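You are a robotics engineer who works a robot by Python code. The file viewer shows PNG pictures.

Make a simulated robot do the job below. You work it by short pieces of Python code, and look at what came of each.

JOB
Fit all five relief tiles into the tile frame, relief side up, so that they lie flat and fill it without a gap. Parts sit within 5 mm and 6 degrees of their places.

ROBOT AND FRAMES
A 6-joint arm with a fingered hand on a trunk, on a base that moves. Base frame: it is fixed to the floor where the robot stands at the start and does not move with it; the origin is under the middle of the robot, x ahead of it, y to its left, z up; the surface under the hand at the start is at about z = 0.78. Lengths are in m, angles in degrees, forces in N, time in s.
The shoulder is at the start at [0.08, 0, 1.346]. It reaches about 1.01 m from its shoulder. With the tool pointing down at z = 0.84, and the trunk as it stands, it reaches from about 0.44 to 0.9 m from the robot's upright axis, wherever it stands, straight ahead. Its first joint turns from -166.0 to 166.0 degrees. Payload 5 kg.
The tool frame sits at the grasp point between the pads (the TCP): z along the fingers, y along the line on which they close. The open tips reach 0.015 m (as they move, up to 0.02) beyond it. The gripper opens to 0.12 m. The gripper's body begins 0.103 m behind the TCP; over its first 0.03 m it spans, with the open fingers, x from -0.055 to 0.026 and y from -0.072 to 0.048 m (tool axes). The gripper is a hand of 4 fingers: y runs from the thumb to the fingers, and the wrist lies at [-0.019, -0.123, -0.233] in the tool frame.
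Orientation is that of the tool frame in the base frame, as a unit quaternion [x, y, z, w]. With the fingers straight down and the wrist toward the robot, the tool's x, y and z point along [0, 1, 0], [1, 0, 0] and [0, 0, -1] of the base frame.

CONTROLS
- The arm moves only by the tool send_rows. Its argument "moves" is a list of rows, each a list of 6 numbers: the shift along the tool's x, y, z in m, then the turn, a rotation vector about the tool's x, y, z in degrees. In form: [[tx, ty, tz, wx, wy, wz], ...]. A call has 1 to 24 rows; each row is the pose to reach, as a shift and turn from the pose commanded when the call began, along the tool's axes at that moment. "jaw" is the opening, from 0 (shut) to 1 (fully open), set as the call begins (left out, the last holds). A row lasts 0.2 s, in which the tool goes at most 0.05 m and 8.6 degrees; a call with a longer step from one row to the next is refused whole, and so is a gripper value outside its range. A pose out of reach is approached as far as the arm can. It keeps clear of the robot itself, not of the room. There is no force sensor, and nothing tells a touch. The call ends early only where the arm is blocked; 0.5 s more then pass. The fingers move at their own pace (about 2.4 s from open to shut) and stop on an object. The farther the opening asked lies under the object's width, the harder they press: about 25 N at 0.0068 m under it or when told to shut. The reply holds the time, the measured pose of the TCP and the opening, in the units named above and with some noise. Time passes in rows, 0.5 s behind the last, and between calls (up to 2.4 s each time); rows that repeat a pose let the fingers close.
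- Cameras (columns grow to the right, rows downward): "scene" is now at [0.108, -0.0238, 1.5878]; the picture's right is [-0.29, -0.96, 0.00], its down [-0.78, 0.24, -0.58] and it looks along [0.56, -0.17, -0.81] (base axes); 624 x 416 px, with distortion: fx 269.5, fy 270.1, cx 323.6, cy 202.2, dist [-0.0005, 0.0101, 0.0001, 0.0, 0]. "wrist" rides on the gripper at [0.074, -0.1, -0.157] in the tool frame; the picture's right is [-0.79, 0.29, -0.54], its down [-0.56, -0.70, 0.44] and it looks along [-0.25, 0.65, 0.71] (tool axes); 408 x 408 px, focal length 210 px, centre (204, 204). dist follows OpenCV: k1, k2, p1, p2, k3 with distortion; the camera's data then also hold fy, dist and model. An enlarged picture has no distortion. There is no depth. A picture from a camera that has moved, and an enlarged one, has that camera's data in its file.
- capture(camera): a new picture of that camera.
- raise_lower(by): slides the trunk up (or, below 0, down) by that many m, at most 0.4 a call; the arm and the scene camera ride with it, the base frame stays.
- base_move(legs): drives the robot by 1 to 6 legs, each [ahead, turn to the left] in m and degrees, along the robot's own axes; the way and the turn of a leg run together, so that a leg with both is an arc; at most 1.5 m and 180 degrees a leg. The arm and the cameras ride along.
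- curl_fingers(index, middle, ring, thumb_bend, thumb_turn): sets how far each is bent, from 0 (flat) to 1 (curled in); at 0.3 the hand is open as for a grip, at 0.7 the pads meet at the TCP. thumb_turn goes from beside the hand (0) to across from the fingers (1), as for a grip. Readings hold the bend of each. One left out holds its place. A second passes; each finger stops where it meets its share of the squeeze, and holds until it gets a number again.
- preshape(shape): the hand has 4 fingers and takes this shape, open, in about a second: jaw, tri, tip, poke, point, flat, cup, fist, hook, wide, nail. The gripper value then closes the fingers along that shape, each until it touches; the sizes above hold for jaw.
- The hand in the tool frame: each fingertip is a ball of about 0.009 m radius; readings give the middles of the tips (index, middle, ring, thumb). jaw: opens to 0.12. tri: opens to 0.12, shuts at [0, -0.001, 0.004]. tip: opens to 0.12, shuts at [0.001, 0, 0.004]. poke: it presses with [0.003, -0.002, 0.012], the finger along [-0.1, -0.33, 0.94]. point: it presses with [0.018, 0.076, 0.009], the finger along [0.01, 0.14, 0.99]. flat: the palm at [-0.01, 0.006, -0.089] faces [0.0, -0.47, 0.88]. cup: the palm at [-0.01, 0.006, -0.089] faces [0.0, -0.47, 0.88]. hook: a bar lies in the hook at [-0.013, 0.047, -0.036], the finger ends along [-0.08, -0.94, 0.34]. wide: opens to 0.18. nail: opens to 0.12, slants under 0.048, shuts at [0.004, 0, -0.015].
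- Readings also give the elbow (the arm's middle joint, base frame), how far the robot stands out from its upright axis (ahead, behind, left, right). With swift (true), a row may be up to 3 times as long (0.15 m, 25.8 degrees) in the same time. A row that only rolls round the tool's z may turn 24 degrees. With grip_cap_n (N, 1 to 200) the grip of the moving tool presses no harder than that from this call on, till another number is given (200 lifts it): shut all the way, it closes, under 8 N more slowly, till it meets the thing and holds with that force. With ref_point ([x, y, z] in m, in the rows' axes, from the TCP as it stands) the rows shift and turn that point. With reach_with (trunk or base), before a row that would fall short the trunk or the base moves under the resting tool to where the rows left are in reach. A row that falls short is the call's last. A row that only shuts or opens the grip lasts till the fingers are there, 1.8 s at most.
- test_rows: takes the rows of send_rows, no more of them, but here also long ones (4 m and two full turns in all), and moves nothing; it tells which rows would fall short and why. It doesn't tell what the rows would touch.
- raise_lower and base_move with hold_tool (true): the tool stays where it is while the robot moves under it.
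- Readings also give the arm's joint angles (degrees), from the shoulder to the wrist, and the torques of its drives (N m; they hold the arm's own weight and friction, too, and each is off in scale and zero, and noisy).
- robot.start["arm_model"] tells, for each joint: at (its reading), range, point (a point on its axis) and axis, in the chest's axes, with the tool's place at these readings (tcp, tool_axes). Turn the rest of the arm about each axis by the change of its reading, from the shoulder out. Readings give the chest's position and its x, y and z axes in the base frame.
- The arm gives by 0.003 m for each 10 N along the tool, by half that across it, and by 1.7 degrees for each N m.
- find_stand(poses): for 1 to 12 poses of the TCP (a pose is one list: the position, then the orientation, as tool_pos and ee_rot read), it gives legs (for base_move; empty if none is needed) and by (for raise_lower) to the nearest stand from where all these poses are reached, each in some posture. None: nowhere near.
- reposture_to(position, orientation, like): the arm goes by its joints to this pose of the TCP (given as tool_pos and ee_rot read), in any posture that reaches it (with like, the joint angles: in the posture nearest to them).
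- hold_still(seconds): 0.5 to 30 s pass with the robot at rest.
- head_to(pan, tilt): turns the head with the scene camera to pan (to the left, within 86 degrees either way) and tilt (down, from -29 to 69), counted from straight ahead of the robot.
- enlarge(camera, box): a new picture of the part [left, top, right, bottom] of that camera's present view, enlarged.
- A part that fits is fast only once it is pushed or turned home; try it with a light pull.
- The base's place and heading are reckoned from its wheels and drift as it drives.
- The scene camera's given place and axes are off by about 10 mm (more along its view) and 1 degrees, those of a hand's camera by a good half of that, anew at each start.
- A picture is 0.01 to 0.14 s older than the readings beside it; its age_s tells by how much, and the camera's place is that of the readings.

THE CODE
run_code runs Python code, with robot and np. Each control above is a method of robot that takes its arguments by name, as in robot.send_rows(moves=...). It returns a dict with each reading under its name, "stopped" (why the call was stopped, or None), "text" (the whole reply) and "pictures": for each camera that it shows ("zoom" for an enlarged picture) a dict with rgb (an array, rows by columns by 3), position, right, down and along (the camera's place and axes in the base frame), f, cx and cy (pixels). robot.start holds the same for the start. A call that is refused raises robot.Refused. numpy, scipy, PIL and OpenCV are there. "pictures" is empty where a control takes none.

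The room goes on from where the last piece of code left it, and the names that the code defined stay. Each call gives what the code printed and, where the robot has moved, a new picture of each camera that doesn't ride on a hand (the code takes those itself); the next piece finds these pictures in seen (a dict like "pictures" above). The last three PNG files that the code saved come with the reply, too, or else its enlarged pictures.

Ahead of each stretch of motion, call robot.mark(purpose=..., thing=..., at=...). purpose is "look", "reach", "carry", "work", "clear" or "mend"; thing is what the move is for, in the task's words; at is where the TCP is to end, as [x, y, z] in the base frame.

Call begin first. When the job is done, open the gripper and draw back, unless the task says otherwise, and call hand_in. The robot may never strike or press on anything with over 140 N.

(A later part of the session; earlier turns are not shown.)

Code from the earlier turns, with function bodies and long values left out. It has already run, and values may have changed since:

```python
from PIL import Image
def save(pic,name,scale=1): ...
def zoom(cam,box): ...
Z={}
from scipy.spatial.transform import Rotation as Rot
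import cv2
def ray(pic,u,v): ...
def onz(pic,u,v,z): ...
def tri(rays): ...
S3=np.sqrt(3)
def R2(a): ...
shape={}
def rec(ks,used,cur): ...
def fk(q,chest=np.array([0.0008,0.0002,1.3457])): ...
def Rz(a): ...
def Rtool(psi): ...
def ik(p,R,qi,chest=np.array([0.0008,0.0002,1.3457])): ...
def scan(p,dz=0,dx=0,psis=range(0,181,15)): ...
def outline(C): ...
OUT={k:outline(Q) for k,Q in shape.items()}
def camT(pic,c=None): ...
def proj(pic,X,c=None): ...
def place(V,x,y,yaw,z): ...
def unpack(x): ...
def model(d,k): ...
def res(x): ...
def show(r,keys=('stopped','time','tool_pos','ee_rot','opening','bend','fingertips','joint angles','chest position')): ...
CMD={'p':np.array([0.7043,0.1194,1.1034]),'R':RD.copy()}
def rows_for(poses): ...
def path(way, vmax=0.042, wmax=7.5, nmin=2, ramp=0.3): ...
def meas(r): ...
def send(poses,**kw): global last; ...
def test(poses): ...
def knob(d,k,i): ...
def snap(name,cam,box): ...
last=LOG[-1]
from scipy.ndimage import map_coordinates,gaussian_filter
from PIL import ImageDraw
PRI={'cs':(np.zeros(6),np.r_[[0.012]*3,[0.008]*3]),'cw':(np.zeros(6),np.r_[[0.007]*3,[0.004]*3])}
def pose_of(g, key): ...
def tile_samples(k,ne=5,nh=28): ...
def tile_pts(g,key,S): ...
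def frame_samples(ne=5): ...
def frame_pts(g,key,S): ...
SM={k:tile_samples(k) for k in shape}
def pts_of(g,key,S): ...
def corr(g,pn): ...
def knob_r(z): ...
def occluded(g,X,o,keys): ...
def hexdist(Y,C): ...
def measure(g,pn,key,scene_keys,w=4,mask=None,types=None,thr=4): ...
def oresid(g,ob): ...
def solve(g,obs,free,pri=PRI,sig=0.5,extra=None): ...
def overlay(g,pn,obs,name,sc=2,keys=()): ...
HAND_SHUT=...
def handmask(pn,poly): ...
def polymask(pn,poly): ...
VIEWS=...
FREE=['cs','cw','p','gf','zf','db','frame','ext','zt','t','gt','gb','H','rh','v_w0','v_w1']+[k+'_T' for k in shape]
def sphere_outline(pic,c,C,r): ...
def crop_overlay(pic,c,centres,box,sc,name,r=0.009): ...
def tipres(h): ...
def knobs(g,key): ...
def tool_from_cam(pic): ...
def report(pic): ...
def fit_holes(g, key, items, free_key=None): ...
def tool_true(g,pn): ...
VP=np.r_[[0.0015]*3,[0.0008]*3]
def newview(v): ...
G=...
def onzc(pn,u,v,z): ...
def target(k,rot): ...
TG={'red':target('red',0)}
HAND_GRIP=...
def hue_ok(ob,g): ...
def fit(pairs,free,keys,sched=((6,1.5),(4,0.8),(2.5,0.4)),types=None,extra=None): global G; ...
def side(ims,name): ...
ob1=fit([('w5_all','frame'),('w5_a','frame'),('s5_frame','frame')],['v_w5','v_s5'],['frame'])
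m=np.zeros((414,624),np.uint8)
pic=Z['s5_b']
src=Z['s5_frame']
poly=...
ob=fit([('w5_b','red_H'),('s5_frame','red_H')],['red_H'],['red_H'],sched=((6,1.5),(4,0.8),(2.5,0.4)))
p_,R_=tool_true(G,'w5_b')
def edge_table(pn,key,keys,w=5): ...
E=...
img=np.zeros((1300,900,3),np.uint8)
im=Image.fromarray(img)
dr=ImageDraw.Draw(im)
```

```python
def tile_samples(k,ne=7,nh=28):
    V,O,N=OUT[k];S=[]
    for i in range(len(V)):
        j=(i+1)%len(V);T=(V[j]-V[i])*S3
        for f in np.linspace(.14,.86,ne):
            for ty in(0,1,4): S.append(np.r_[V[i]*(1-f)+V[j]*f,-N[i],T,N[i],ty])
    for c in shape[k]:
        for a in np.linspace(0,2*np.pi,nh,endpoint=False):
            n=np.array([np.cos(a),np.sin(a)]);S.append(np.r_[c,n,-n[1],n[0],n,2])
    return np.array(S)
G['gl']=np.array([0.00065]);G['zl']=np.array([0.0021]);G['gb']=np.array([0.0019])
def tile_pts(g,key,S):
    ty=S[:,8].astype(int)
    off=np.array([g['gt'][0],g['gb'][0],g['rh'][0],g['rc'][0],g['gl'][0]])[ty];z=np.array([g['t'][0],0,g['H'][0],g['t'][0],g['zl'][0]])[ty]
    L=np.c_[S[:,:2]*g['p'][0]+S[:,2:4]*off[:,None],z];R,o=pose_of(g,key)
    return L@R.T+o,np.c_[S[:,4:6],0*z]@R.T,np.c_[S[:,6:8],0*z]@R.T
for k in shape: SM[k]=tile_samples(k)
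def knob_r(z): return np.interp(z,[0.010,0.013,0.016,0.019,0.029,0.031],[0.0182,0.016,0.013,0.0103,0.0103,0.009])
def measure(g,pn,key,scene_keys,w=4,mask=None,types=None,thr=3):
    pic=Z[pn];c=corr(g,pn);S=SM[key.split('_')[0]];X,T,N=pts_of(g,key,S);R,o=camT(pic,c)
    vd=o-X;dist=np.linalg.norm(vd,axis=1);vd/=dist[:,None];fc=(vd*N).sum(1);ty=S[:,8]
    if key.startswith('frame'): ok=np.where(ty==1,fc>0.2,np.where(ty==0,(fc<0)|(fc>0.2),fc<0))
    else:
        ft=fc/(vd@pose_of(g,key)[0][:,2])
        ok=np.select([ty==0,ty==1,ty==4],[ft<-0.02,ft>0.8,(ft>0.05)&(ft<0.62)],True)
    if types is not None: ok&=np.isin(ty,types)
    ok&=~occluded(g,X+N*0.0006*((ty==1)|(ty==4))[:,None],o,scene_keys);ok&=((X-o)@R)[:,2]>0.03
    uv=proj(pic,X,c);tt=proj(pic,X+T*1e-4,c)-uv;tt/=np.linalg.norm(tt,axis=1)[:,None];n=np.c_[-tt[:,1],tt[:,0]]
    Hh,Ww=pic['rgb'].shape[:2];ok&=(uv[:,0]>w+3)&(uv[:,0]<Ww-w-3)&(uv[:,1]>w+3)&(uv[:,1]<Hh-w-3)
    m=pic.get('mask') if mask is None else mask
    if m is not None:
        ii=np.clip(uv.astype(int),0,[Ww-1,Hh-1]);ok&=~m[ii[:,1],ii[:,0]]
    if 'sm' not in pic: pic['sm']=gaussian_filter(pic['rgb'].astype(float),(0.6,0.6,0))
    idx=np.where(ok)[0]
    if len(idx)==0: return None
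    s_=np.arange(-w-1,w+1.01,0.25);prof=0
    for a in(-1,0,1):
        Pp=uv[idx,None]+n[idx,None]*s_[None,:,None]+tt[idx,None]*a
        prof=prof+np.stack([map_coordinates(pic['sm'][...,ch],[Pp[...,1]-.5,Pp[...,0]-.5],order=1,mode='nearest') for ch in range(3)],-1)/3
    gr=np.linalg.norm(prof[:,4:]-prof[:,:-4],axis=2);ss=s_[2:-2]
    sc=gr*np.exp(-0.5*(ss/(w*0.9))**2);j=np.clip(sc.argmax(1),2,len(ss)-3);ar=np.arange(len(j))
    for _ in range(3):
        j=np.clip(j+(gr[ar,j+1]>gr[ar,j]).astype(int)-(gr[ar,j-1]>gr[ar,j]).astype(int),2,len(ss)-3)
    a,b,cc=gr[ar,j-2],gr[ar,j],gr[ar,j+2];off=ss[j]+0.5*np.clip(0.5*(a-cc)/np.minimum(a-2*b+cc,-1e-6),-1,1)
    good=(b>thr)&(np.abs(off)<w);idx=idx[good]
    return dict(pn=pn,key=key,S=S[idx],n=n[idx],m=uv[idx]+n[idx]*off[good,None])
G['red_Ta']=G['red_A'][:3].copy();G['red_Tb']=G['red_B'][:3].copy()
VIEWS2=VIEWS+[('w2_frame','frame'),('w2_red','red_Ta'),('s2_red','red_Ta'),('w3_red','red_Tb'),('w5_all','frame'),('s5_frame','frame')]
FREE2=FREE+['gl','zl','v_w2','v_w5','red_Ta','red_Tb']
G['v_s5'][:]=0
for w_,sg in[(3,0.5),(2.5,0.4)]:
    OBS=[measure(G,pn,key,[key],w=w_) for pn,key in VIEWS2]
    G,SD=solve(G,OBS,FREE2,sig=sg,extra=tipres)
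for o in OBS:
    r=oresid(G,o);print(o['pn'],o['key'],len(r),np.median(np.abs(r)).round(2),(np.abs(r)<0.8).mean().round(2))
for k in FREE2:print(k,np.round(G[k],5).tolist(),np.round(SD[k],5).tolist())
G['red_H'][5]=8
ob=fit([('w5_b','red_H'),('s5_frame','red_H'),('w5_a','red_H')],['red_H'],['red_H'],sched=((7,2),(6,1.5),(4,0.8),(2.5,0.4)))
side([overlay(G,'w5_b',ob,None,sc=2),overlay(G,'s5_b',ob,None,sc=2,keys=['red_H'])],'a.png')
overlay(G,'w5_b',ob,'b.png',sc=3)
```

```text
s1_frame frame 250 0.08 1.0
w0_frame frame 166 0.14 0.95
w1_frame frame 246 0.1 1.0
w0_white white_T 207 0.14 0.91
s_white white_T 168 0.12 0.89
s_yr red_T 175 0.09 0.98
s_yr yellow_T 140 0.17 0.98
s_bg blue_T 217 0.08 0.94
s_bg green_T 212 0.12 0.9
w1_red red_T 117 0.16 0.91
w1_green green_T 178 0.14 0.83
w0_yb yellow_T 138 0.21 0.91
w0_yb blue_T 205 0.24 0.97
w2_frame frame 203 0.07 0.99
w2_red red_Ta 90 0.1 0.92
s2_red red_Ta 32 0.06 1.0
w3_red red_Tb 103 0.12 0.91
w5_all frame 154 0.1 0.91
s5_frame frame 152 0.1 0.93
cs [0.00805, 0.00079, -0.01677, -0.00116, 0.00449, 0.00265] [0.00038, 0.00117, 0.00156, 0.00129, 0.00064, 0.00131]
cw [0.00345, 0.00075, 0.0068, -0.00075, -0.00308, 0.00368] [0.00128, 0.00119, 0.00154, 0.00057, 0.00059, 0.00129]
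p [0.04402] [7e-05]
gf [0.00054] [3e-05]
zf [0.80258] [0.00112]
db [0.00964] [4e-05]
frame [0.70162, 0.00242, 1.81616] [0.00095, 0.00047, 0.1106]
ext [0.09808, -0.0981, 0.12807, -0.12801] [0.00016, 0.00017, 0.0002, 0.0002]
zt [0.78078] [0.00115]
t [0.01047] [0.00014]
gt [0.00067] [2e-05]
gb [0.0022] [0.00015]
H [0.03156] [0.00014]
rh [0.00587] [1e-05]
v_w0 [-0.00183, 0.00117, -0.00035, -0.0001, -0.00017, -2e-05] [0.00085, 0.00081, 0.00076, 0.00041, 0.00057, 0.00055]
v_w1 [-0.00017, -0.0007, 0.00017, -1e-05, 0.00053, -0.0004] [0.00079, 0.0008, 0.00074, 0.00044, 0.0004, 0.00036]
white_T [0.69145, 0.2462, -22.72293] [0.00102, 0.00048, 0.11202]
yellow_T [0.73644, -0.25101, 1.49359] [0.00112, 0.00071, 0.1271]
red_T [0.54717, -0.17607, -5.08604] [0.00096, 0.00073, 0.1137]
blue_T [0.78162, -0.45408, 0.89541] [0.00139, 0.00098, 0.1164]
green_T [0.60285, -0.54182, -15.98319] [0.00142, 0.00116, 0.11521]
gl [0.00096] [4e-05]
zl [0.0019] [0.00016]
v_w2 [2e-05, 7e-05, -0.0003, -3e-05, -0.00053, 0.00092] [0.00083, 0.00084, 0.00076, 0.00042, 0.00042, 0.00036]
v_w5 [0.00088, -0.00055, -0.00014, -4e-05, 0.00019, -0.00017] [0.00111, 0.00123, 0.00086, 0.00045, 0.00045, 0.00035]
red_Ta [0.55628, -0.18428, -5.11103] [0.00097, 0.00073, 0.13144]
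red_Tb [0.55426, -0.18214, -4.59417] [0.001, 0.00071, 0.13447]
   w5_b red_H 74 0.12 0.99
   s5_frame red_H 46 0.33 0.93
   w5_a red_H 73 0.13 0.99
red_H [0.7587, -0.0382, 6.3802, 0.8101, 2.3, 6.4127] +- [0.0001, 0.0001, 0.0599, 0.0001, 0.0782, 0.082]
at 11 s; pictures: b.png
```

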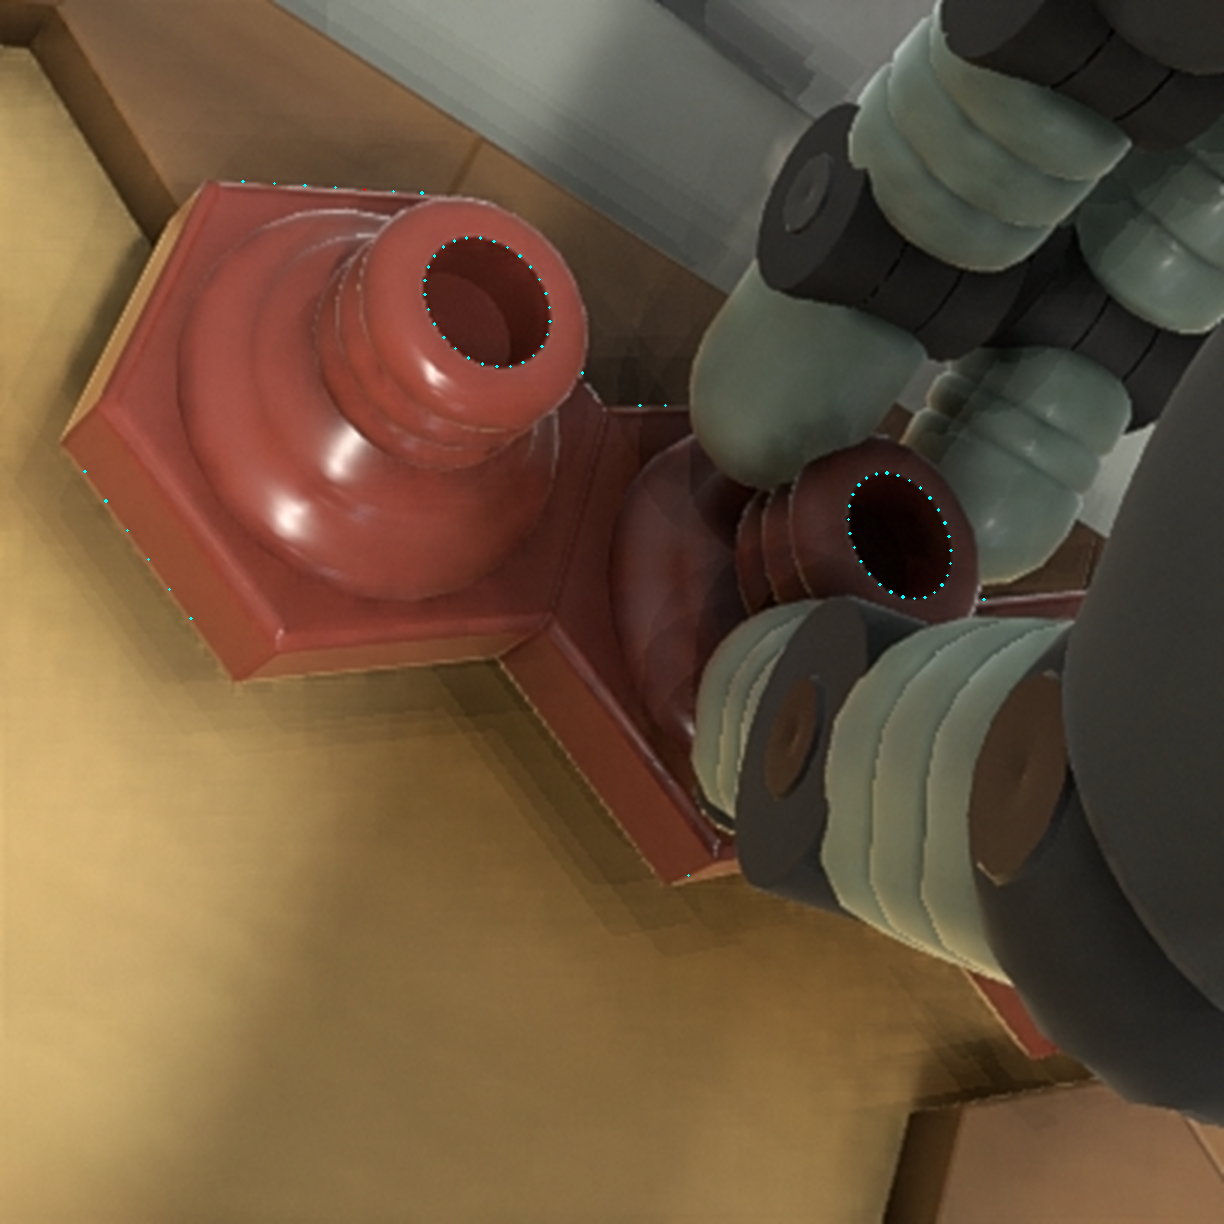

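```python
import inspect
def hue_ok(ob,g):
    if ob is None: return None
    pic=Z[ob['pn']];k=ob['key'].split('_')[0]
    def col(P):
        ii=np.clip(P.astype(int),0,[pic['rgb'].shape[1]-1,pic['rgb'].shape[0]-1]);rgb=pic['sm'][ii[:,1],ii[:,0]]
        return cv2.cvtColor((rgb[None]/255).astype(np.float32),cv2.COLOR_RGB2HSV)[0]
    def isk(h):
        H_,S_,V_=h.T
        return {'frame':(H_>10)&(H_<50)&(S_>0.25),'red':((H_<29)|(H_>340))&(S_>0.3),'yellow':(H_>30)&(H_<60)&(S_>0.4),'blue':((H_>150)&(H_<240)&(S_>0.15)),'green':(H_>60)&(H_<160)&(S_>0.24),'white':(S_<0.45)&(H_<75)&(V_>0.2)}[k]
    ok=isk(col(ob['m']+ob['n']*2.5))|isk(col(ob['m']-ob['n']*2.5))
    return dict(ob,S=ob['S'][ok],n=ob['n'][ok],m=ob['m'][ok])
FT=[0.7,0.7]
def measure(g,pn,key,scene_keys,w=4,mask=None,types=None,thr=3):
    pic=Z[pn];c=corr(g,pn);S=SM[key.split('_')[0]];X,T,N=pts_of(g,key,S);R,o=camT(pic,c)
    vd=o-X;dist=np.linalg.norm(vd,axis=1);vd/=dist[:,None];fc=(vd*N).sum(1);ty=S[:,8]
    if key.startswith('frame'): ok=np.where(ty==1,fc>0.2,np.where(ty==0,(fc<0)|(fc>0.2),fc<0))
    else:
        ft=fc/(vd@pose_of(g,key)[0][:,2])
        ok=np.select([ty==0,ty==1,ty==4],[ft<-0.02,ft>FT[1],(ft>0.05)&(ft<FT[0])],True)
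    if types is not None: ok&=np.isin(ty,types)
    ok&=~occluded(g,X+N*0.0012*((ty==1)|(ty==4))[:,None],o,scene_keys);ok&=((X-o)@R)[:,2]>0.03
    uv=proj(pic,X,c);tt=proj(pic,X+T*1e-4,c)-uv;tt/=np.linalg.norm(tt,axis=1)[:,None];n=np.c_[-tt[:,1],tt[:,0]]
    Hh,Ww=pic['rgb'].shape[:2];ok&=(uv[:,0]>w+3)&(uv[:,0]<Ww-w-3)&(uv[:,1]>w+3)&(uv[:,1]<Hh-w-3)
    m=pic.get('mask') if mask is None else mask
    if m is not None:
        ii=np.clip(uv.astype(int),0,[Ww-1,Hh-1]);ok&=~m[ii[:,1],ii[:,0]]
    if 'sm' not in pic: pic['sm']=gaussian_filter(pic['rgb'].astype(float),(0.6,0.6,0))
    idx=np.where(ok)[0]
    if len(idx)==0: return None
    s_=np.arange(-w-1,w+1.01,0.25);prof=0
    for a in(-1,0,1):
        Pp=uv[idx,None]+n[idx,None]*s_[None,:,None]+tt[idx,None]*a
        prof=prof+np.stack([map_coordinates(pic['sm'][...,ch],[Pp[...,1]-.5,Pp[...,0]-.5],order=1,mode='nearest') for ch in range(3)],-1)/3
    gr=np.linalg.norm(prof[:,4:]-prof[:,:-4],axis=2);ss=s_[2:-2]
    sc=gr*np.exp(-0.5*(ss/(w*0.9))**2);j=np.clip(sc.argmax(1),2,len(ss)-3);ar=np.arange(len(j))
    for _ in range(3):
        j=np.clip(j+(gr[ar,j+1]>gr[ar,j]).astype(int)-(gr[ar,j-1]>gr[ar,j]).astype(int),2,len(ss)-3)
    a,b,cc=gr[ar,j-2],gr[ar,j],gr[ar,j+2];off=ss[j]+0.5*np.clip(0.5*(a-cc)/np.minimum(a-2*b+cc,-1e-6),-1,1)
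    good=(b>thr)&(np.abs(off)<w);idx=idx[good]
    return dict(pn=pn,key=key,S=S[idx],n=n[idx],m=uv[idx]+n[idx]*off[good,None])
ob=fit([('w5_b','red_H'),('s5_frame','red_H'),('w5_a','red_H')],['red_H'],['red_H'],sched=((6,1.5),(4,0.8),(2.5,0.4)))
def cmd_for(key,xyyaw,z,tilt=(0,0)):
    Rc,oc=pose_of(G,key);Rd=Rot.from_rotvec(np.radians([tilt[0],tilt[1],0])).as_matrix()@Rz(xyyaw[2]);od=np.r_[xyyaw[:2],z]
    D=Rd@Rc.T;return D@(CMD['p']-oc)+od,D@CMD['R']
def predict(key,newkey,old):
    # move the held tile's pose with the command change old -> CMD
    Rc,oc=pose_of(G,key);D=CMD['R']@old['R'].T;Rn=D@Rc;on=D@(oc-old['p'])+CMD['p']
    zax=Rn[:,2];ax=np.cross([0,0,1],zax);rv=ax/(np.linalg.norm(ax)+1e-12)*np.arccos(np.clip(zax[2],-1,1))
    Ry=Rot.from_rotvec(rv).as_matrix().T@Rn
    G[newkey]=np.r_[on[:2],np.degrees(np.arctan2(Ry[1,0],Ry[0,0])),on[2],np.degrees(rv[:2])]
TG={'red':target('red',0)};print(TG)
old=dict(CMD);pp,RR=cmd_for('red_H',TG['red'],G['zf'][0]+0.003);print(pp)
ps=path([(pp,RR)],wmax=4,nmin=3)
robot.mark(purpose='carry',thing='red relief tile',at=(pp-[0,0,0.0126]).tolist())
r=send(ps);predict('red_H','red_H2',old)
def views(n,sbox=(218,160,322,229),wbox=(120,200,240,320)):
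    snap(f'w{n}_b','wrist',wbox);snap(f'w{n}_all','wrist',[0,100,308,408]);snap(f's{n}_frame','scene',sbox)
    for pn in[f'w{n}_b',f'w{n}_all']: handmask(pn,HAND_GRIP)
    newview(f'w{n}');newview(f's{n}');PRI[f'v_s{n}']=(np.zeros(6),VP/4);report(Z[f'w{n}_b'])
views(6);Z['s6_frame']['mask']=Z['s5_frame']['mask']
ob1=fit([('w6_all','frame'),('w6_b','frame'),('s6_frame','frame')],['v_w6','v_s6'],['frame','red_H2'])
ob=fit([('w6_b','red_H2'),('s6_frame','red_H2')],['red_H2'],['red_H2'],sched=((9,2),(6,1.5),(4,0.8),(2.5,0.4)))
overlay(G,'w6_b',ob+ob1,'a.png',sc=3);overlay(G,'s6_frame',ob+ob1,'b.png',sc=2)
```

```text
w5_b red_H 89 0.15 0.85
   s5_frame red_H 55 0.29 0.91
   w5_a red_H 90 0.15 0.88
red_H [0.7581, -0.0377, 6.7374, 0.8106, 2.7505, 7.0108] +- [0.0001, 0.0001, 0.0674, 0.0001, 0.0777, 0.0891]
{'red': array([ 0.7602, -0.0398,  1.8162])}
[ 0.7596 -0.0388  0.8347]
n 4 stopped None t 12.1 pos [ 0.7597 -0.0391  0.8361] err mm [ 0.1 -0.3  1.4] rot err [-0.01  0.11 -0.2 ] open 0.0119
 q [4.1, 23.0, 0.0, 84.7, -2.1, -63.8, -1.3] chest [0.001, 0.0001, 1.3457] tips [[0.0127, 0.0102, 0.0047], [-0.0123, 0.0143, 0.0042], [-0.0338, -0.005, -0.0781], [-0.0005, -0.0168, 0.0032]]
cam-derived tool [ 0.7581 -0.0391  0.8361] minus cmd mm [-1.5 -0.3  1.4] rot [ 0.02  0.08 -0.15]
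   w6_all frame 126 0.11 0.98
   w6_b frame 18 0.12 0.94
   s6_frame frame 132 0.08 0.98
v_w6 [0.0015, -0.0002, -0.0009, -0.0004, 0.0002, 0.0005] +- [0.001, 0.0011, 0.0005, 0.0003, 0.0002, 0.0001]
v_s6 [0.0, -0.0, 0.0001, -0.0, -0.0, -0.0] +- [0.0002, 0.0002, 0.0003, 0.0002, 0.0002, 0.0002]
   w6_b red_H2 93 0.15 0.92
   s6_frame red_H2 32 0.23 1.0
red_H2 [0.7595, -0.04, -0.0024, 0.806, 0.1598, 0.0031] +- [0.0001, 0.0001, 0.0848, 0.0001, 0.0899, 0.0929]
at 12 s; pictures: scene, a.png, b.png
```

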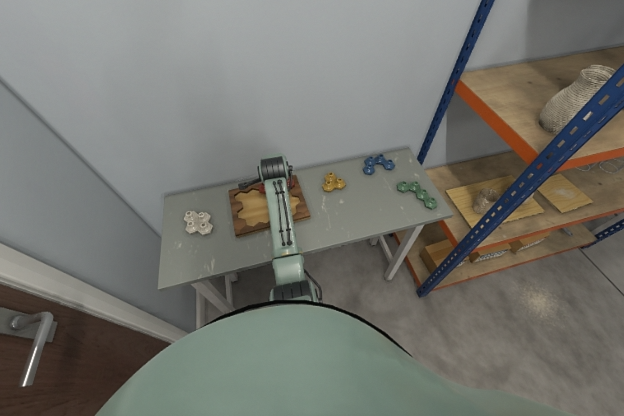

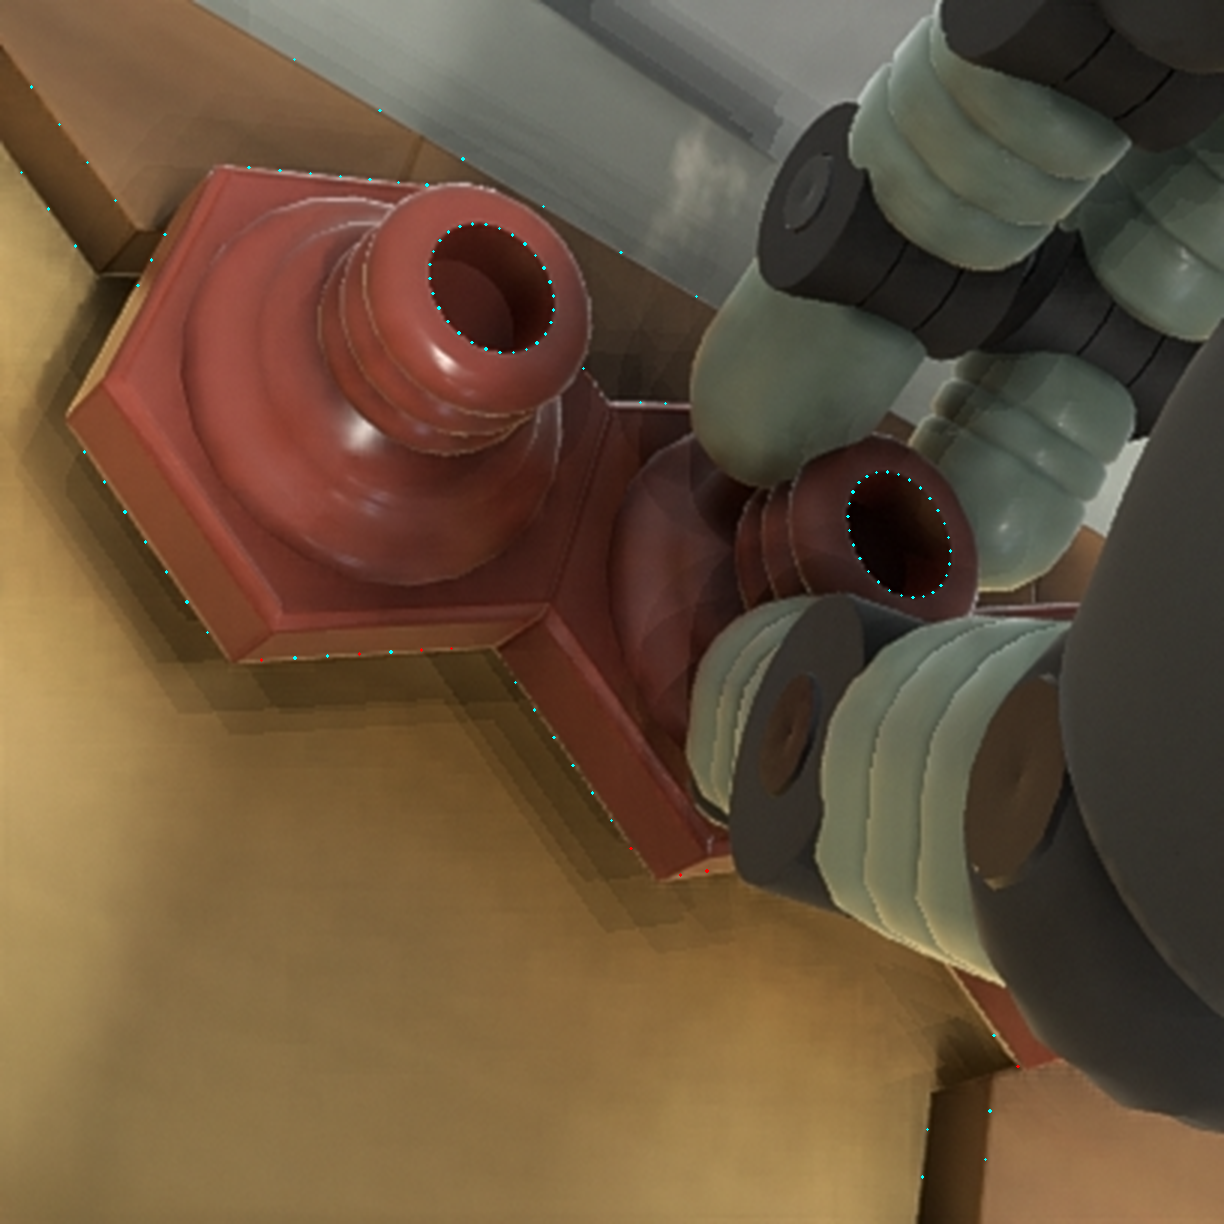

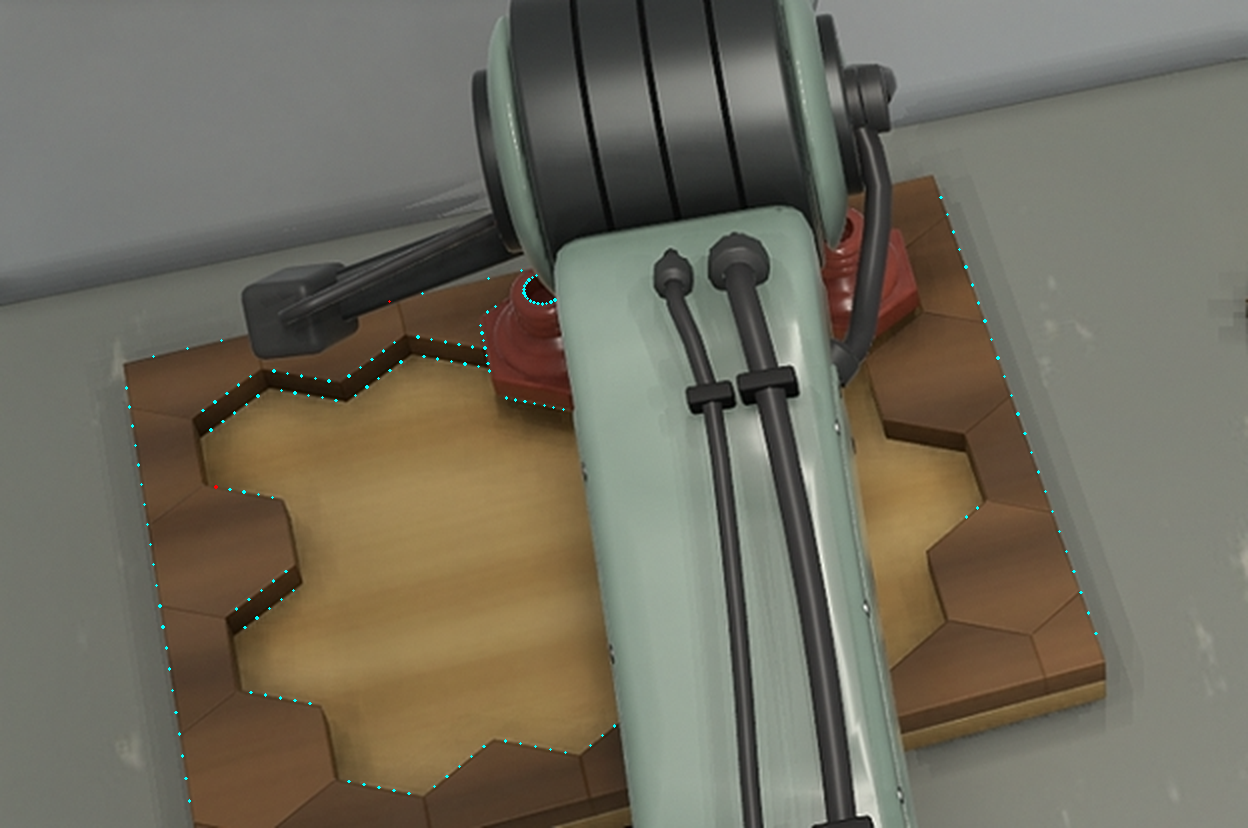

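```python
zfl=G['zf'][0]-G['db'][0]
old=dict(CMD);p1,R1=cmd_for('red_H2',TG['red'],G['zf'][0]+0.002);p2,_=cmd_for('red_H2',TG['red'],zfl-0.0007)
ps=[(p1+(p2-p1)*f,R1) for f in(0,0.15,0.42,0.7,0.92,1)]
robot.mark(purpose='carry',thing='red relief tile',at=p2.tolist())
tq=last['joint torques']
r=send(ps);predict('red_H2','red_H3',old);print(tq,r['joint torques'])
views(7);polymask('s7_frame',[(480,0),(900,0),(890,300),(850,400),(915,828),(615,828),(555,280),(500,270),(360,340),(240,365),(235,280),(480,205)])
ob1=fit([('w7_all','frame'),('w7_b','frame'),('s7_frame','frame')],['v_w7','v_s7'],['frame','red_H3'])
ob=fit([('w7_b','red_H3'),('s7_frame','red_H3')],['red_H3'],['red_H3','frame'],sched=((9,2),(6,1.5),(4,0.8),(2.5,0.4)))
print('floor',zfl,TG)
overlay(G,'w7_b',ob+ob1,'a.png',sc=3);overlay(G,'s7_frame',ob+ob1,'b.png',sc=2)
```

```text
n 6 stopped None t 13.4 pos [ 0.762  -0.0392  0.8232] err mm [ 1.8 -0.8  2.3] rot err [0.18 0.18 0.09] open 0.0123
 q [4.6, 23.0, 0.0, 82.6, -0.1, -61.7, -4.0] chest [0.0007, 0.0001, 1.3457] tips [[0.0127, 0.0102, 0.0047], [-0.0123, 0.0143, 0.0042], [-0.0338, -0.005, -0.0781], [-0.0005, -0.0168, 0.0032]]
[-0.27, 23.16, 1.24, 11.18, 0.23, 1.52, 0.16] [-0.9, 22.99, 0.86, 10.87, 0.27, 1.53, 0.18]
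cam-derived tool [ 0.7595 -0.0397  0.8223] minus cmd mm [-0.7 -1.3  1.4] rot [0.28 0.19 0.07]
   w7_all frame 134 0.11 0.97
   w7_b frame 25 0.24 0.92
   s7_frame frame 143 0.1 0.97
v_w7 [0.0016, 0.0006, -0.0017, -0.0007, -0.0006, -0.0006] +- [0.0009, 0.0011, 0.0005, 0.0002, 0.0002, 0.0001]
v_s7 [0.0, -0.0, 0.0001, 0.0, 0.0, -0.0001] +- [0.0002, 0.0002, 0.0003, 0.0002, 0.0002, 0.0002]
   w7_b red_H3 89 0.14 0.82
   s7_frame red_H3 36 0.15 0.89
red_H3 [0.7606, -0.0398, 1.8866, 0.7932, 0.0625, -0.0664] +- [0.0001, 0.0001, 0.0941, 0.0001, 0.0979, 0.1037]
floor 0.792938902347464 {'red': array([ 0.7602, -0.0398,  1.8162])}
at 13 s; pictures: scene, a.png, b.png
```

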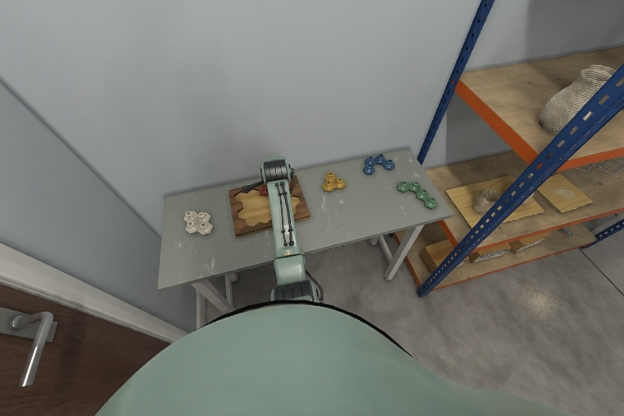

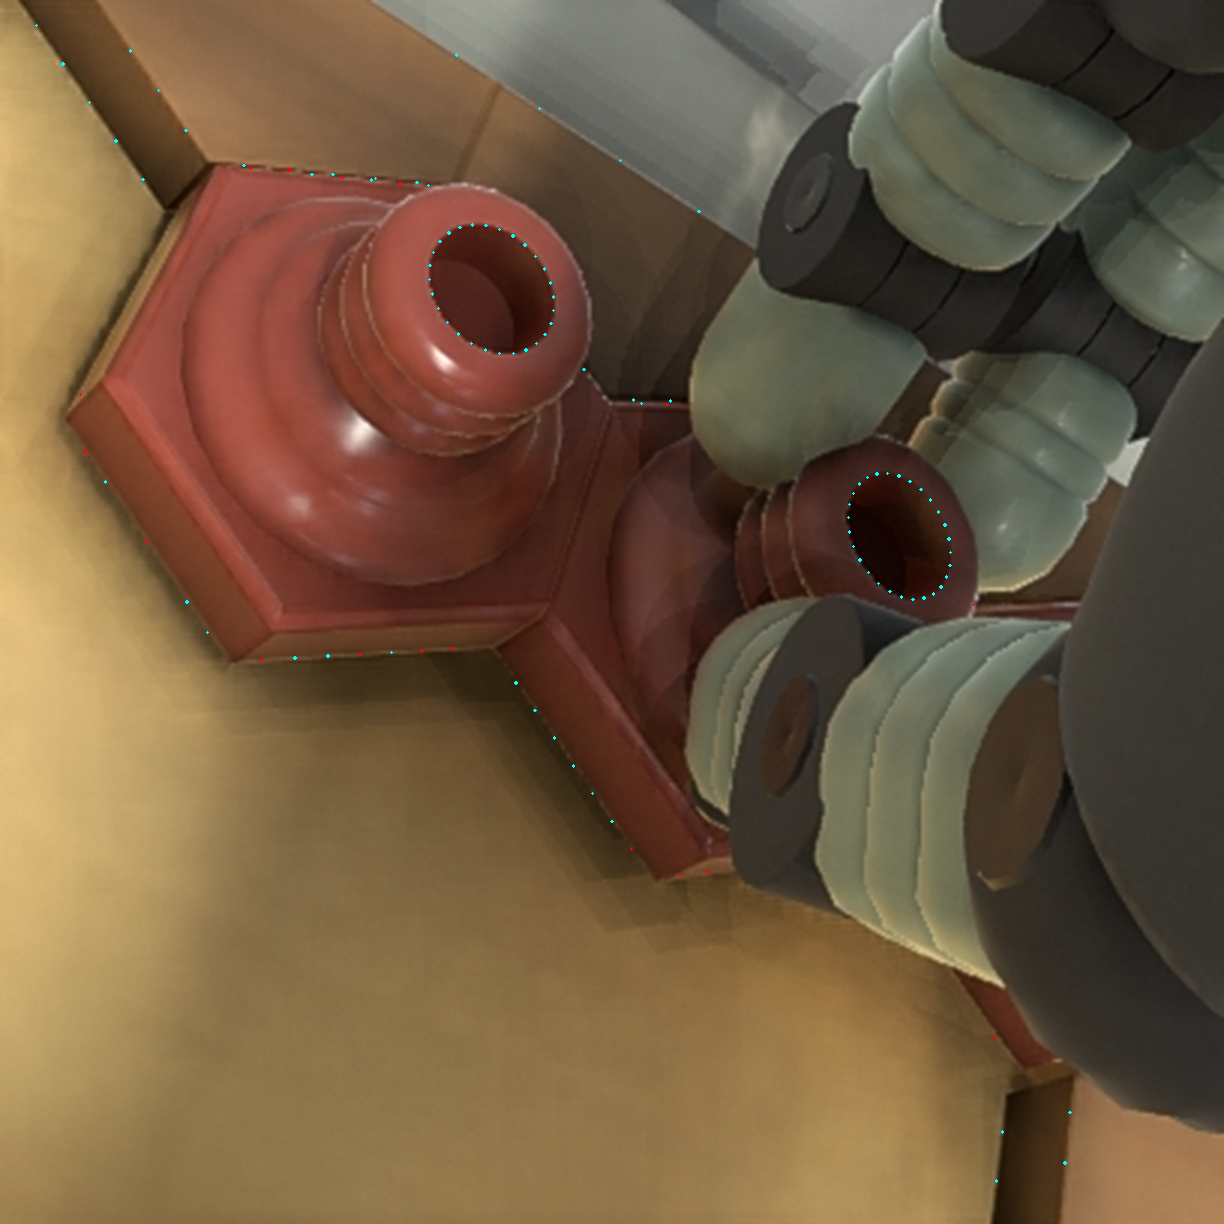

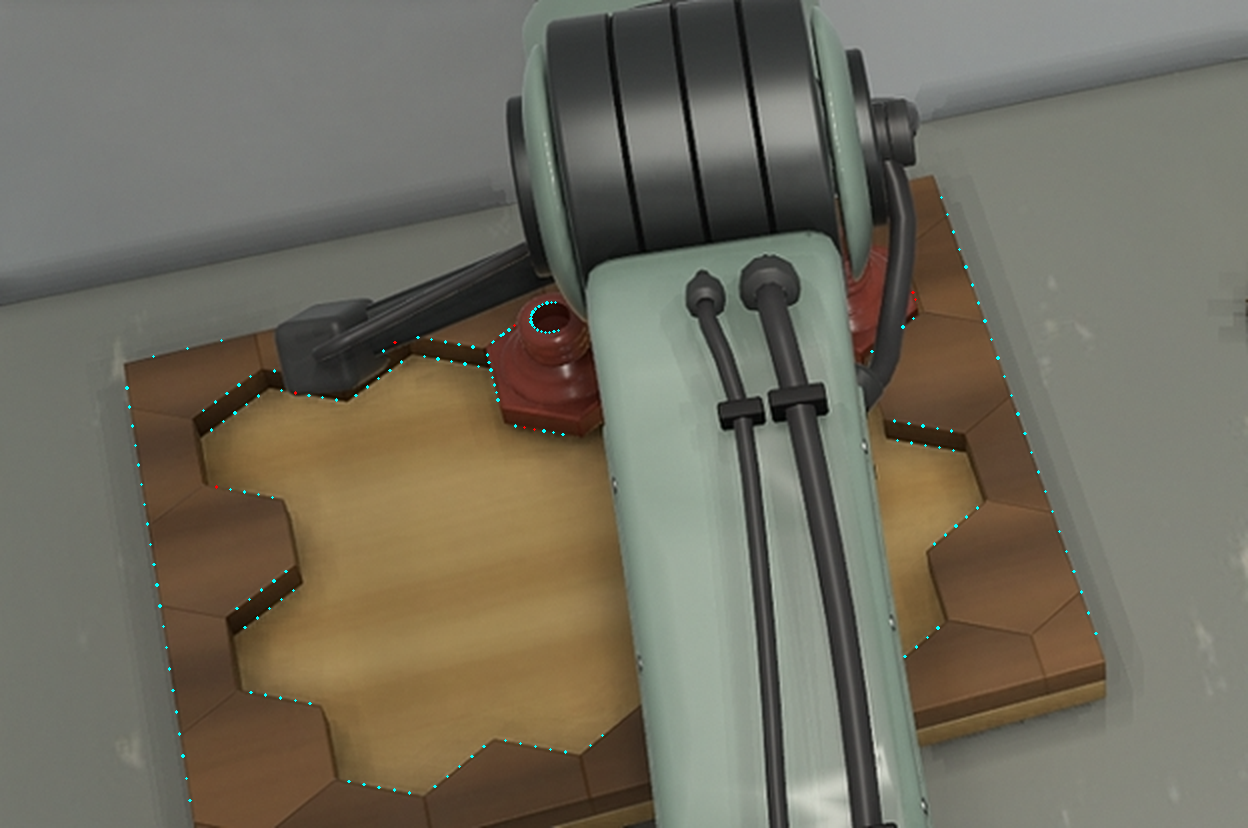

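```python
robot.mark(purpose='clear',thing='red relief tile',at=(CMD['p']+[0,0,0.05]).tolist())
r=send([(CMD['p'],CMD['R'])],jaw=0.26)
print('front post foot',onzc('s3_right',468/1.5,612/1.5,0),onzc('s3_right',485/1.5,605/1.5,0))
Kg=knobs(G,'green_T');print(Kg)
psi_g=G['green_T'][2]-30;Rg=Rtool(psi_g)
KOFF=np.array([-0.001,0.0,-0.0025]);OFF=np.array([-0.0003,-0.0003,0.001])
goal=Kg[2]-Rg@KOFF-OFF;hov=goal+[0,0,0.026];print(goal)
c0=CMD['p'].copy()
ps=path([(c0+[-0.002,0,0.035],CMD['R']),(c0*0.8+hov*0.2+[0,0,0.062],Rtool(-8)),(c0*0.2+hov*0.8+[0,0,0.05],Rtool(psi_g+7)),(hov+[0.002,0.006,0.016],Rg),(hov,Rg)],vmax=0.045)
q=np.array(last['joint angles'])
for p,R in ps:
    q,e=ik(p,R,q);_,_,pts=fk(q);print(p,q.round(0),round(e,2),pts[3].round(2),pts[5].round(2))
test(ps)
snap('w8_b','wrist',(120,200,240,320));save(Z['w8_b'],'a.png',2)
```

```text
n 1 stopped None t 14.9 pos [ 0.7615 -0.0384  0.8209] err mm [ 1.3  0.  -0. ] rot err [0.18 0.18 0.09] open 0.0321
 q [4.6, 23.0, 0.0, 82.4, -0.1, -61.5, -4.0] chest [0.0008, 0.0001, 1.3457] tips [[0.0121, 0.0255, 0.0055], [-0.0127, 0.024, 0.0045], [-0.0327, -0.0083, -0.0672], [-0.0001, -0.0269, 0.0025]]
front post foot [ 0.406  -0.7143  0.    ] [ 0.4103 -0.77    0.    ]
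[[ 0.644  -0.5021  0.8123]
 [ 0.6319 -0.5444  0.8123]
 [ 0.5891 -0.5551  0.8123]
 [ 0.5464 -0.5657  0.8123]]
[ 0.5902 -0.5541  0.8088]
[ 0.76   -0.0384  0.8298] [  4.  23.   0.  84.  -0. -63.  -4.] 0.0 [ 0.27 -0.02  0.99] [ 0.61 -0.04  1.05]
[ 0.7581 -0.0385  0.8565] [  5.  23.   0.  88.  -0. -67.  -4.] 0.0 [ 0.28 -0.02  0.99] [ 0.61 -0.04  1.07]
[ 0.7465 -0.0722  0.8761] [  8.  25.   0.  90.   1. -74.  -4.] 0.0 [ 0.29 -0.03  0.99] [ 0.61 -0.07  1.1 ]
[ 0.7343 -0.1144  0.8839] [ 13.  26.   0.  90.   3. -78.  -6.] 0.0 [ 0.29 -0.05  1.  ] [ 0.6  -0.12  1.11]
[ 0.7212 -0.1571  0.8857] [ 17.  27.   0.  90.   4. -80.  -7.] 0.0 [ 0.29 -0.06  1.  ] [ 0.6  -0.16  1.12]
[ 0.7075 -0.1996  0.8856] [ 21.  27.   0.  90.   4. -80.  -6.] 0.0 [ 0.28 -0.08  1.  ] [ 0.58 -0.19  1.12]
[ 0.6936 -0.242   0.8854] [ 24.  27.   0.  90.   4. -80.  -6.] 0.0 [ 0.28 -0.09  1.  ] [ 0.57 -0.22  1.12]
[ 0.6795 -0.2845  0.885 ] [ 28.  27.   0.  89.   4. -80.  -5.] 0.0 [ 0.27 -0.1   1.  ] [ 0.56 -0.26  1.12]
[ 0.6654 -0.3269  0.8845] [ 32.  28.   0.  88.   3. -79.  -5.] 0.0 [ 0.27 -0.12  1.  ] [ 0.55 -0.29  1.12]
[ 0.6513 -0.3692  0.8839] [ 35.  29.   0.  85.   3. -78.  -4.] 0.0 [ 0.27 -0.13  1.01] [ 0.54 -0.32  1.12]
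[ 0.6372 -0.4116  0.883 ] [ 39.  31.   0.  82.   2. -76.  -4.] 0.0 [ 0.27 -0.15  1.02] [ 0.53 -0.36  1.12]
[ 0.6232 -0.454   0.8819] [ 42.  33.   0.  78.   2. -75.  -3.] 0.0 [ 0.27 -0.17  1.03] [ 0.52 -0.39  1.11]
[ 0.6093 -0.496   0.8756] [ 45.  36.   0.  73.   2. -72.  -3.] 0.0 [ 0.27 -0.19  1.04] [ 0.5  -0.43  1.11]
[ 0.5968 -0.5339  0.8615] [ 48.  38.   0.  66.   2. -67.  -4.] 0.0 [ 0.27 -0.21  1.05] [ 0.5  -0.46  1.09]
[ 0.591  -0.5516  0.8434] [ 49.  39.   0.  61.   2. -63.  -4.] 0.0 [ 0.27 -0.22  1.06] [ 0.49 -0.48  1.08]
[ 0.5902 -0.5541  0.8348] [ 49.  40.   0.  59.   2. -61.  -4.] 0.0 [ 0.27 -0.22  1.06] [ 0.49 -0.48  1.07]
every row is in reach
fingertips at the last pose, as now bent (base frame): [[0.616, -0.565, 0.831], [0.599, -0.58, 0.832], [0.561, -0.572, 0.903], [0.572, -0.536, 0.833]]
at 15 s; pictures: scene, a.png
```

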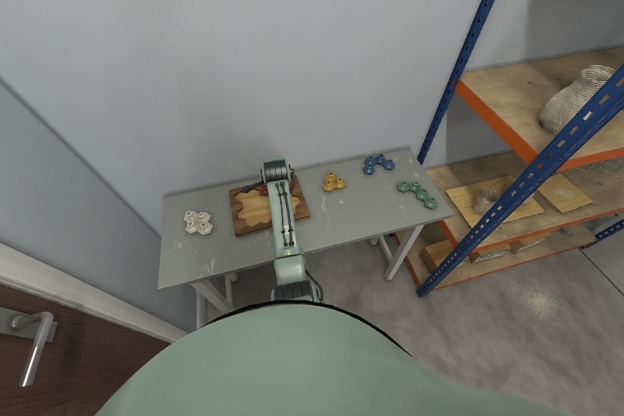

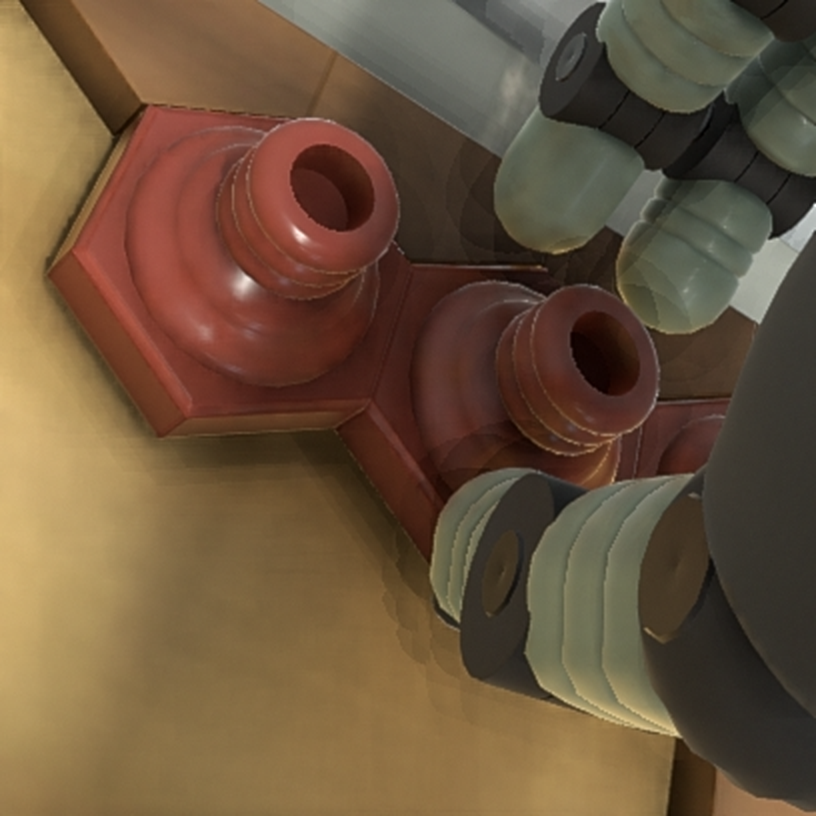

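```python
robot.mark(purpose='reach',thing='green relief tile',at=goal.tolist())
r=send(ps)
def look_pick(n,k,keyT,i,polyh=HAND_SHUT):
    snap(f'w{n}_b','wrist',[90,150,320,380]);handmask(f'w{n}_b',polyh);newview(f'w{n}');report(Z[f'w{n}_b'])
    G[f'{k}_P{n}']=np.r_[G[keyT][:3],G['zt'],0,0]
    im0=overlay(G,f'w{n}_b',[],None,sc=2,keys=[keyT])
    ob=fit([(f'w{n}_b',f'{k}_P{n}')],[f'{k}_P{n}'],[f'{k}_P{n}'],sched=((6,1.5),(4,0.8),(2.5,0.4)))
    p_,R_=tool_true(G,f'w{n}_b');kk=(knobs(G,f'{k}_P{n}')-p_)@R_;print('knobs in tool mm',kk*1000,'before',G[keyT])
    side([im0,overlay(G,f'w{n}_b',ob,None,sc=2)],'a.png');return kk[i]
kk=look_pick(9,'green','green_T',2)
snap('s9_frame','scene',[218,170,322,239]);save(Z['s9_frame'],'b.png',2)
```

```text
n 16 stopped None t 18.6 pos [ 0.5916 -0.5551  0.8359] err mm [ 1.4 -1.   1.1] rot err [ 0.11  0.04 -0.12] open 0.0323
 q [49.4, 39.9, 0.0, 58.5, 2.3, -61.7, -3.8] chest [0.0009, -0.0001, 1.3457] tips [[0.0115, 0.0242, 0.0045], [-0.0127, 0.024, 0.0045], [-0.0329, -0.0092, -0.0653], [-0.0001, -0.0269, 0.0025]]
cam-derived tool [ 0.59   -0.554   0.8366] minus cmd mm [-0.1  0.1  1.8] rot [ 0.24  0.24 -0.1 ]
   w9_b green_P9 93 0.13 0.94
green_P9 [0.6044, -0.5417, -16.7044, 0.781, -1.4409, 0.7305] +- [0.0002, 0.0002, 0.1419, 0.0002, 0.2339, 0.3021]
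knobs in tool mm [[ 76.9177   1.6133  25.5819]
 [ 38.5721  23.1937  24.2365]
 [  0.7012   0.7603  23.5716]
 [-37.1697 -21.6731  22.9066]] before [  0.6029  -0.5418 -15.9832]
at 19 s; pictures: scene, a.png, b.png
```

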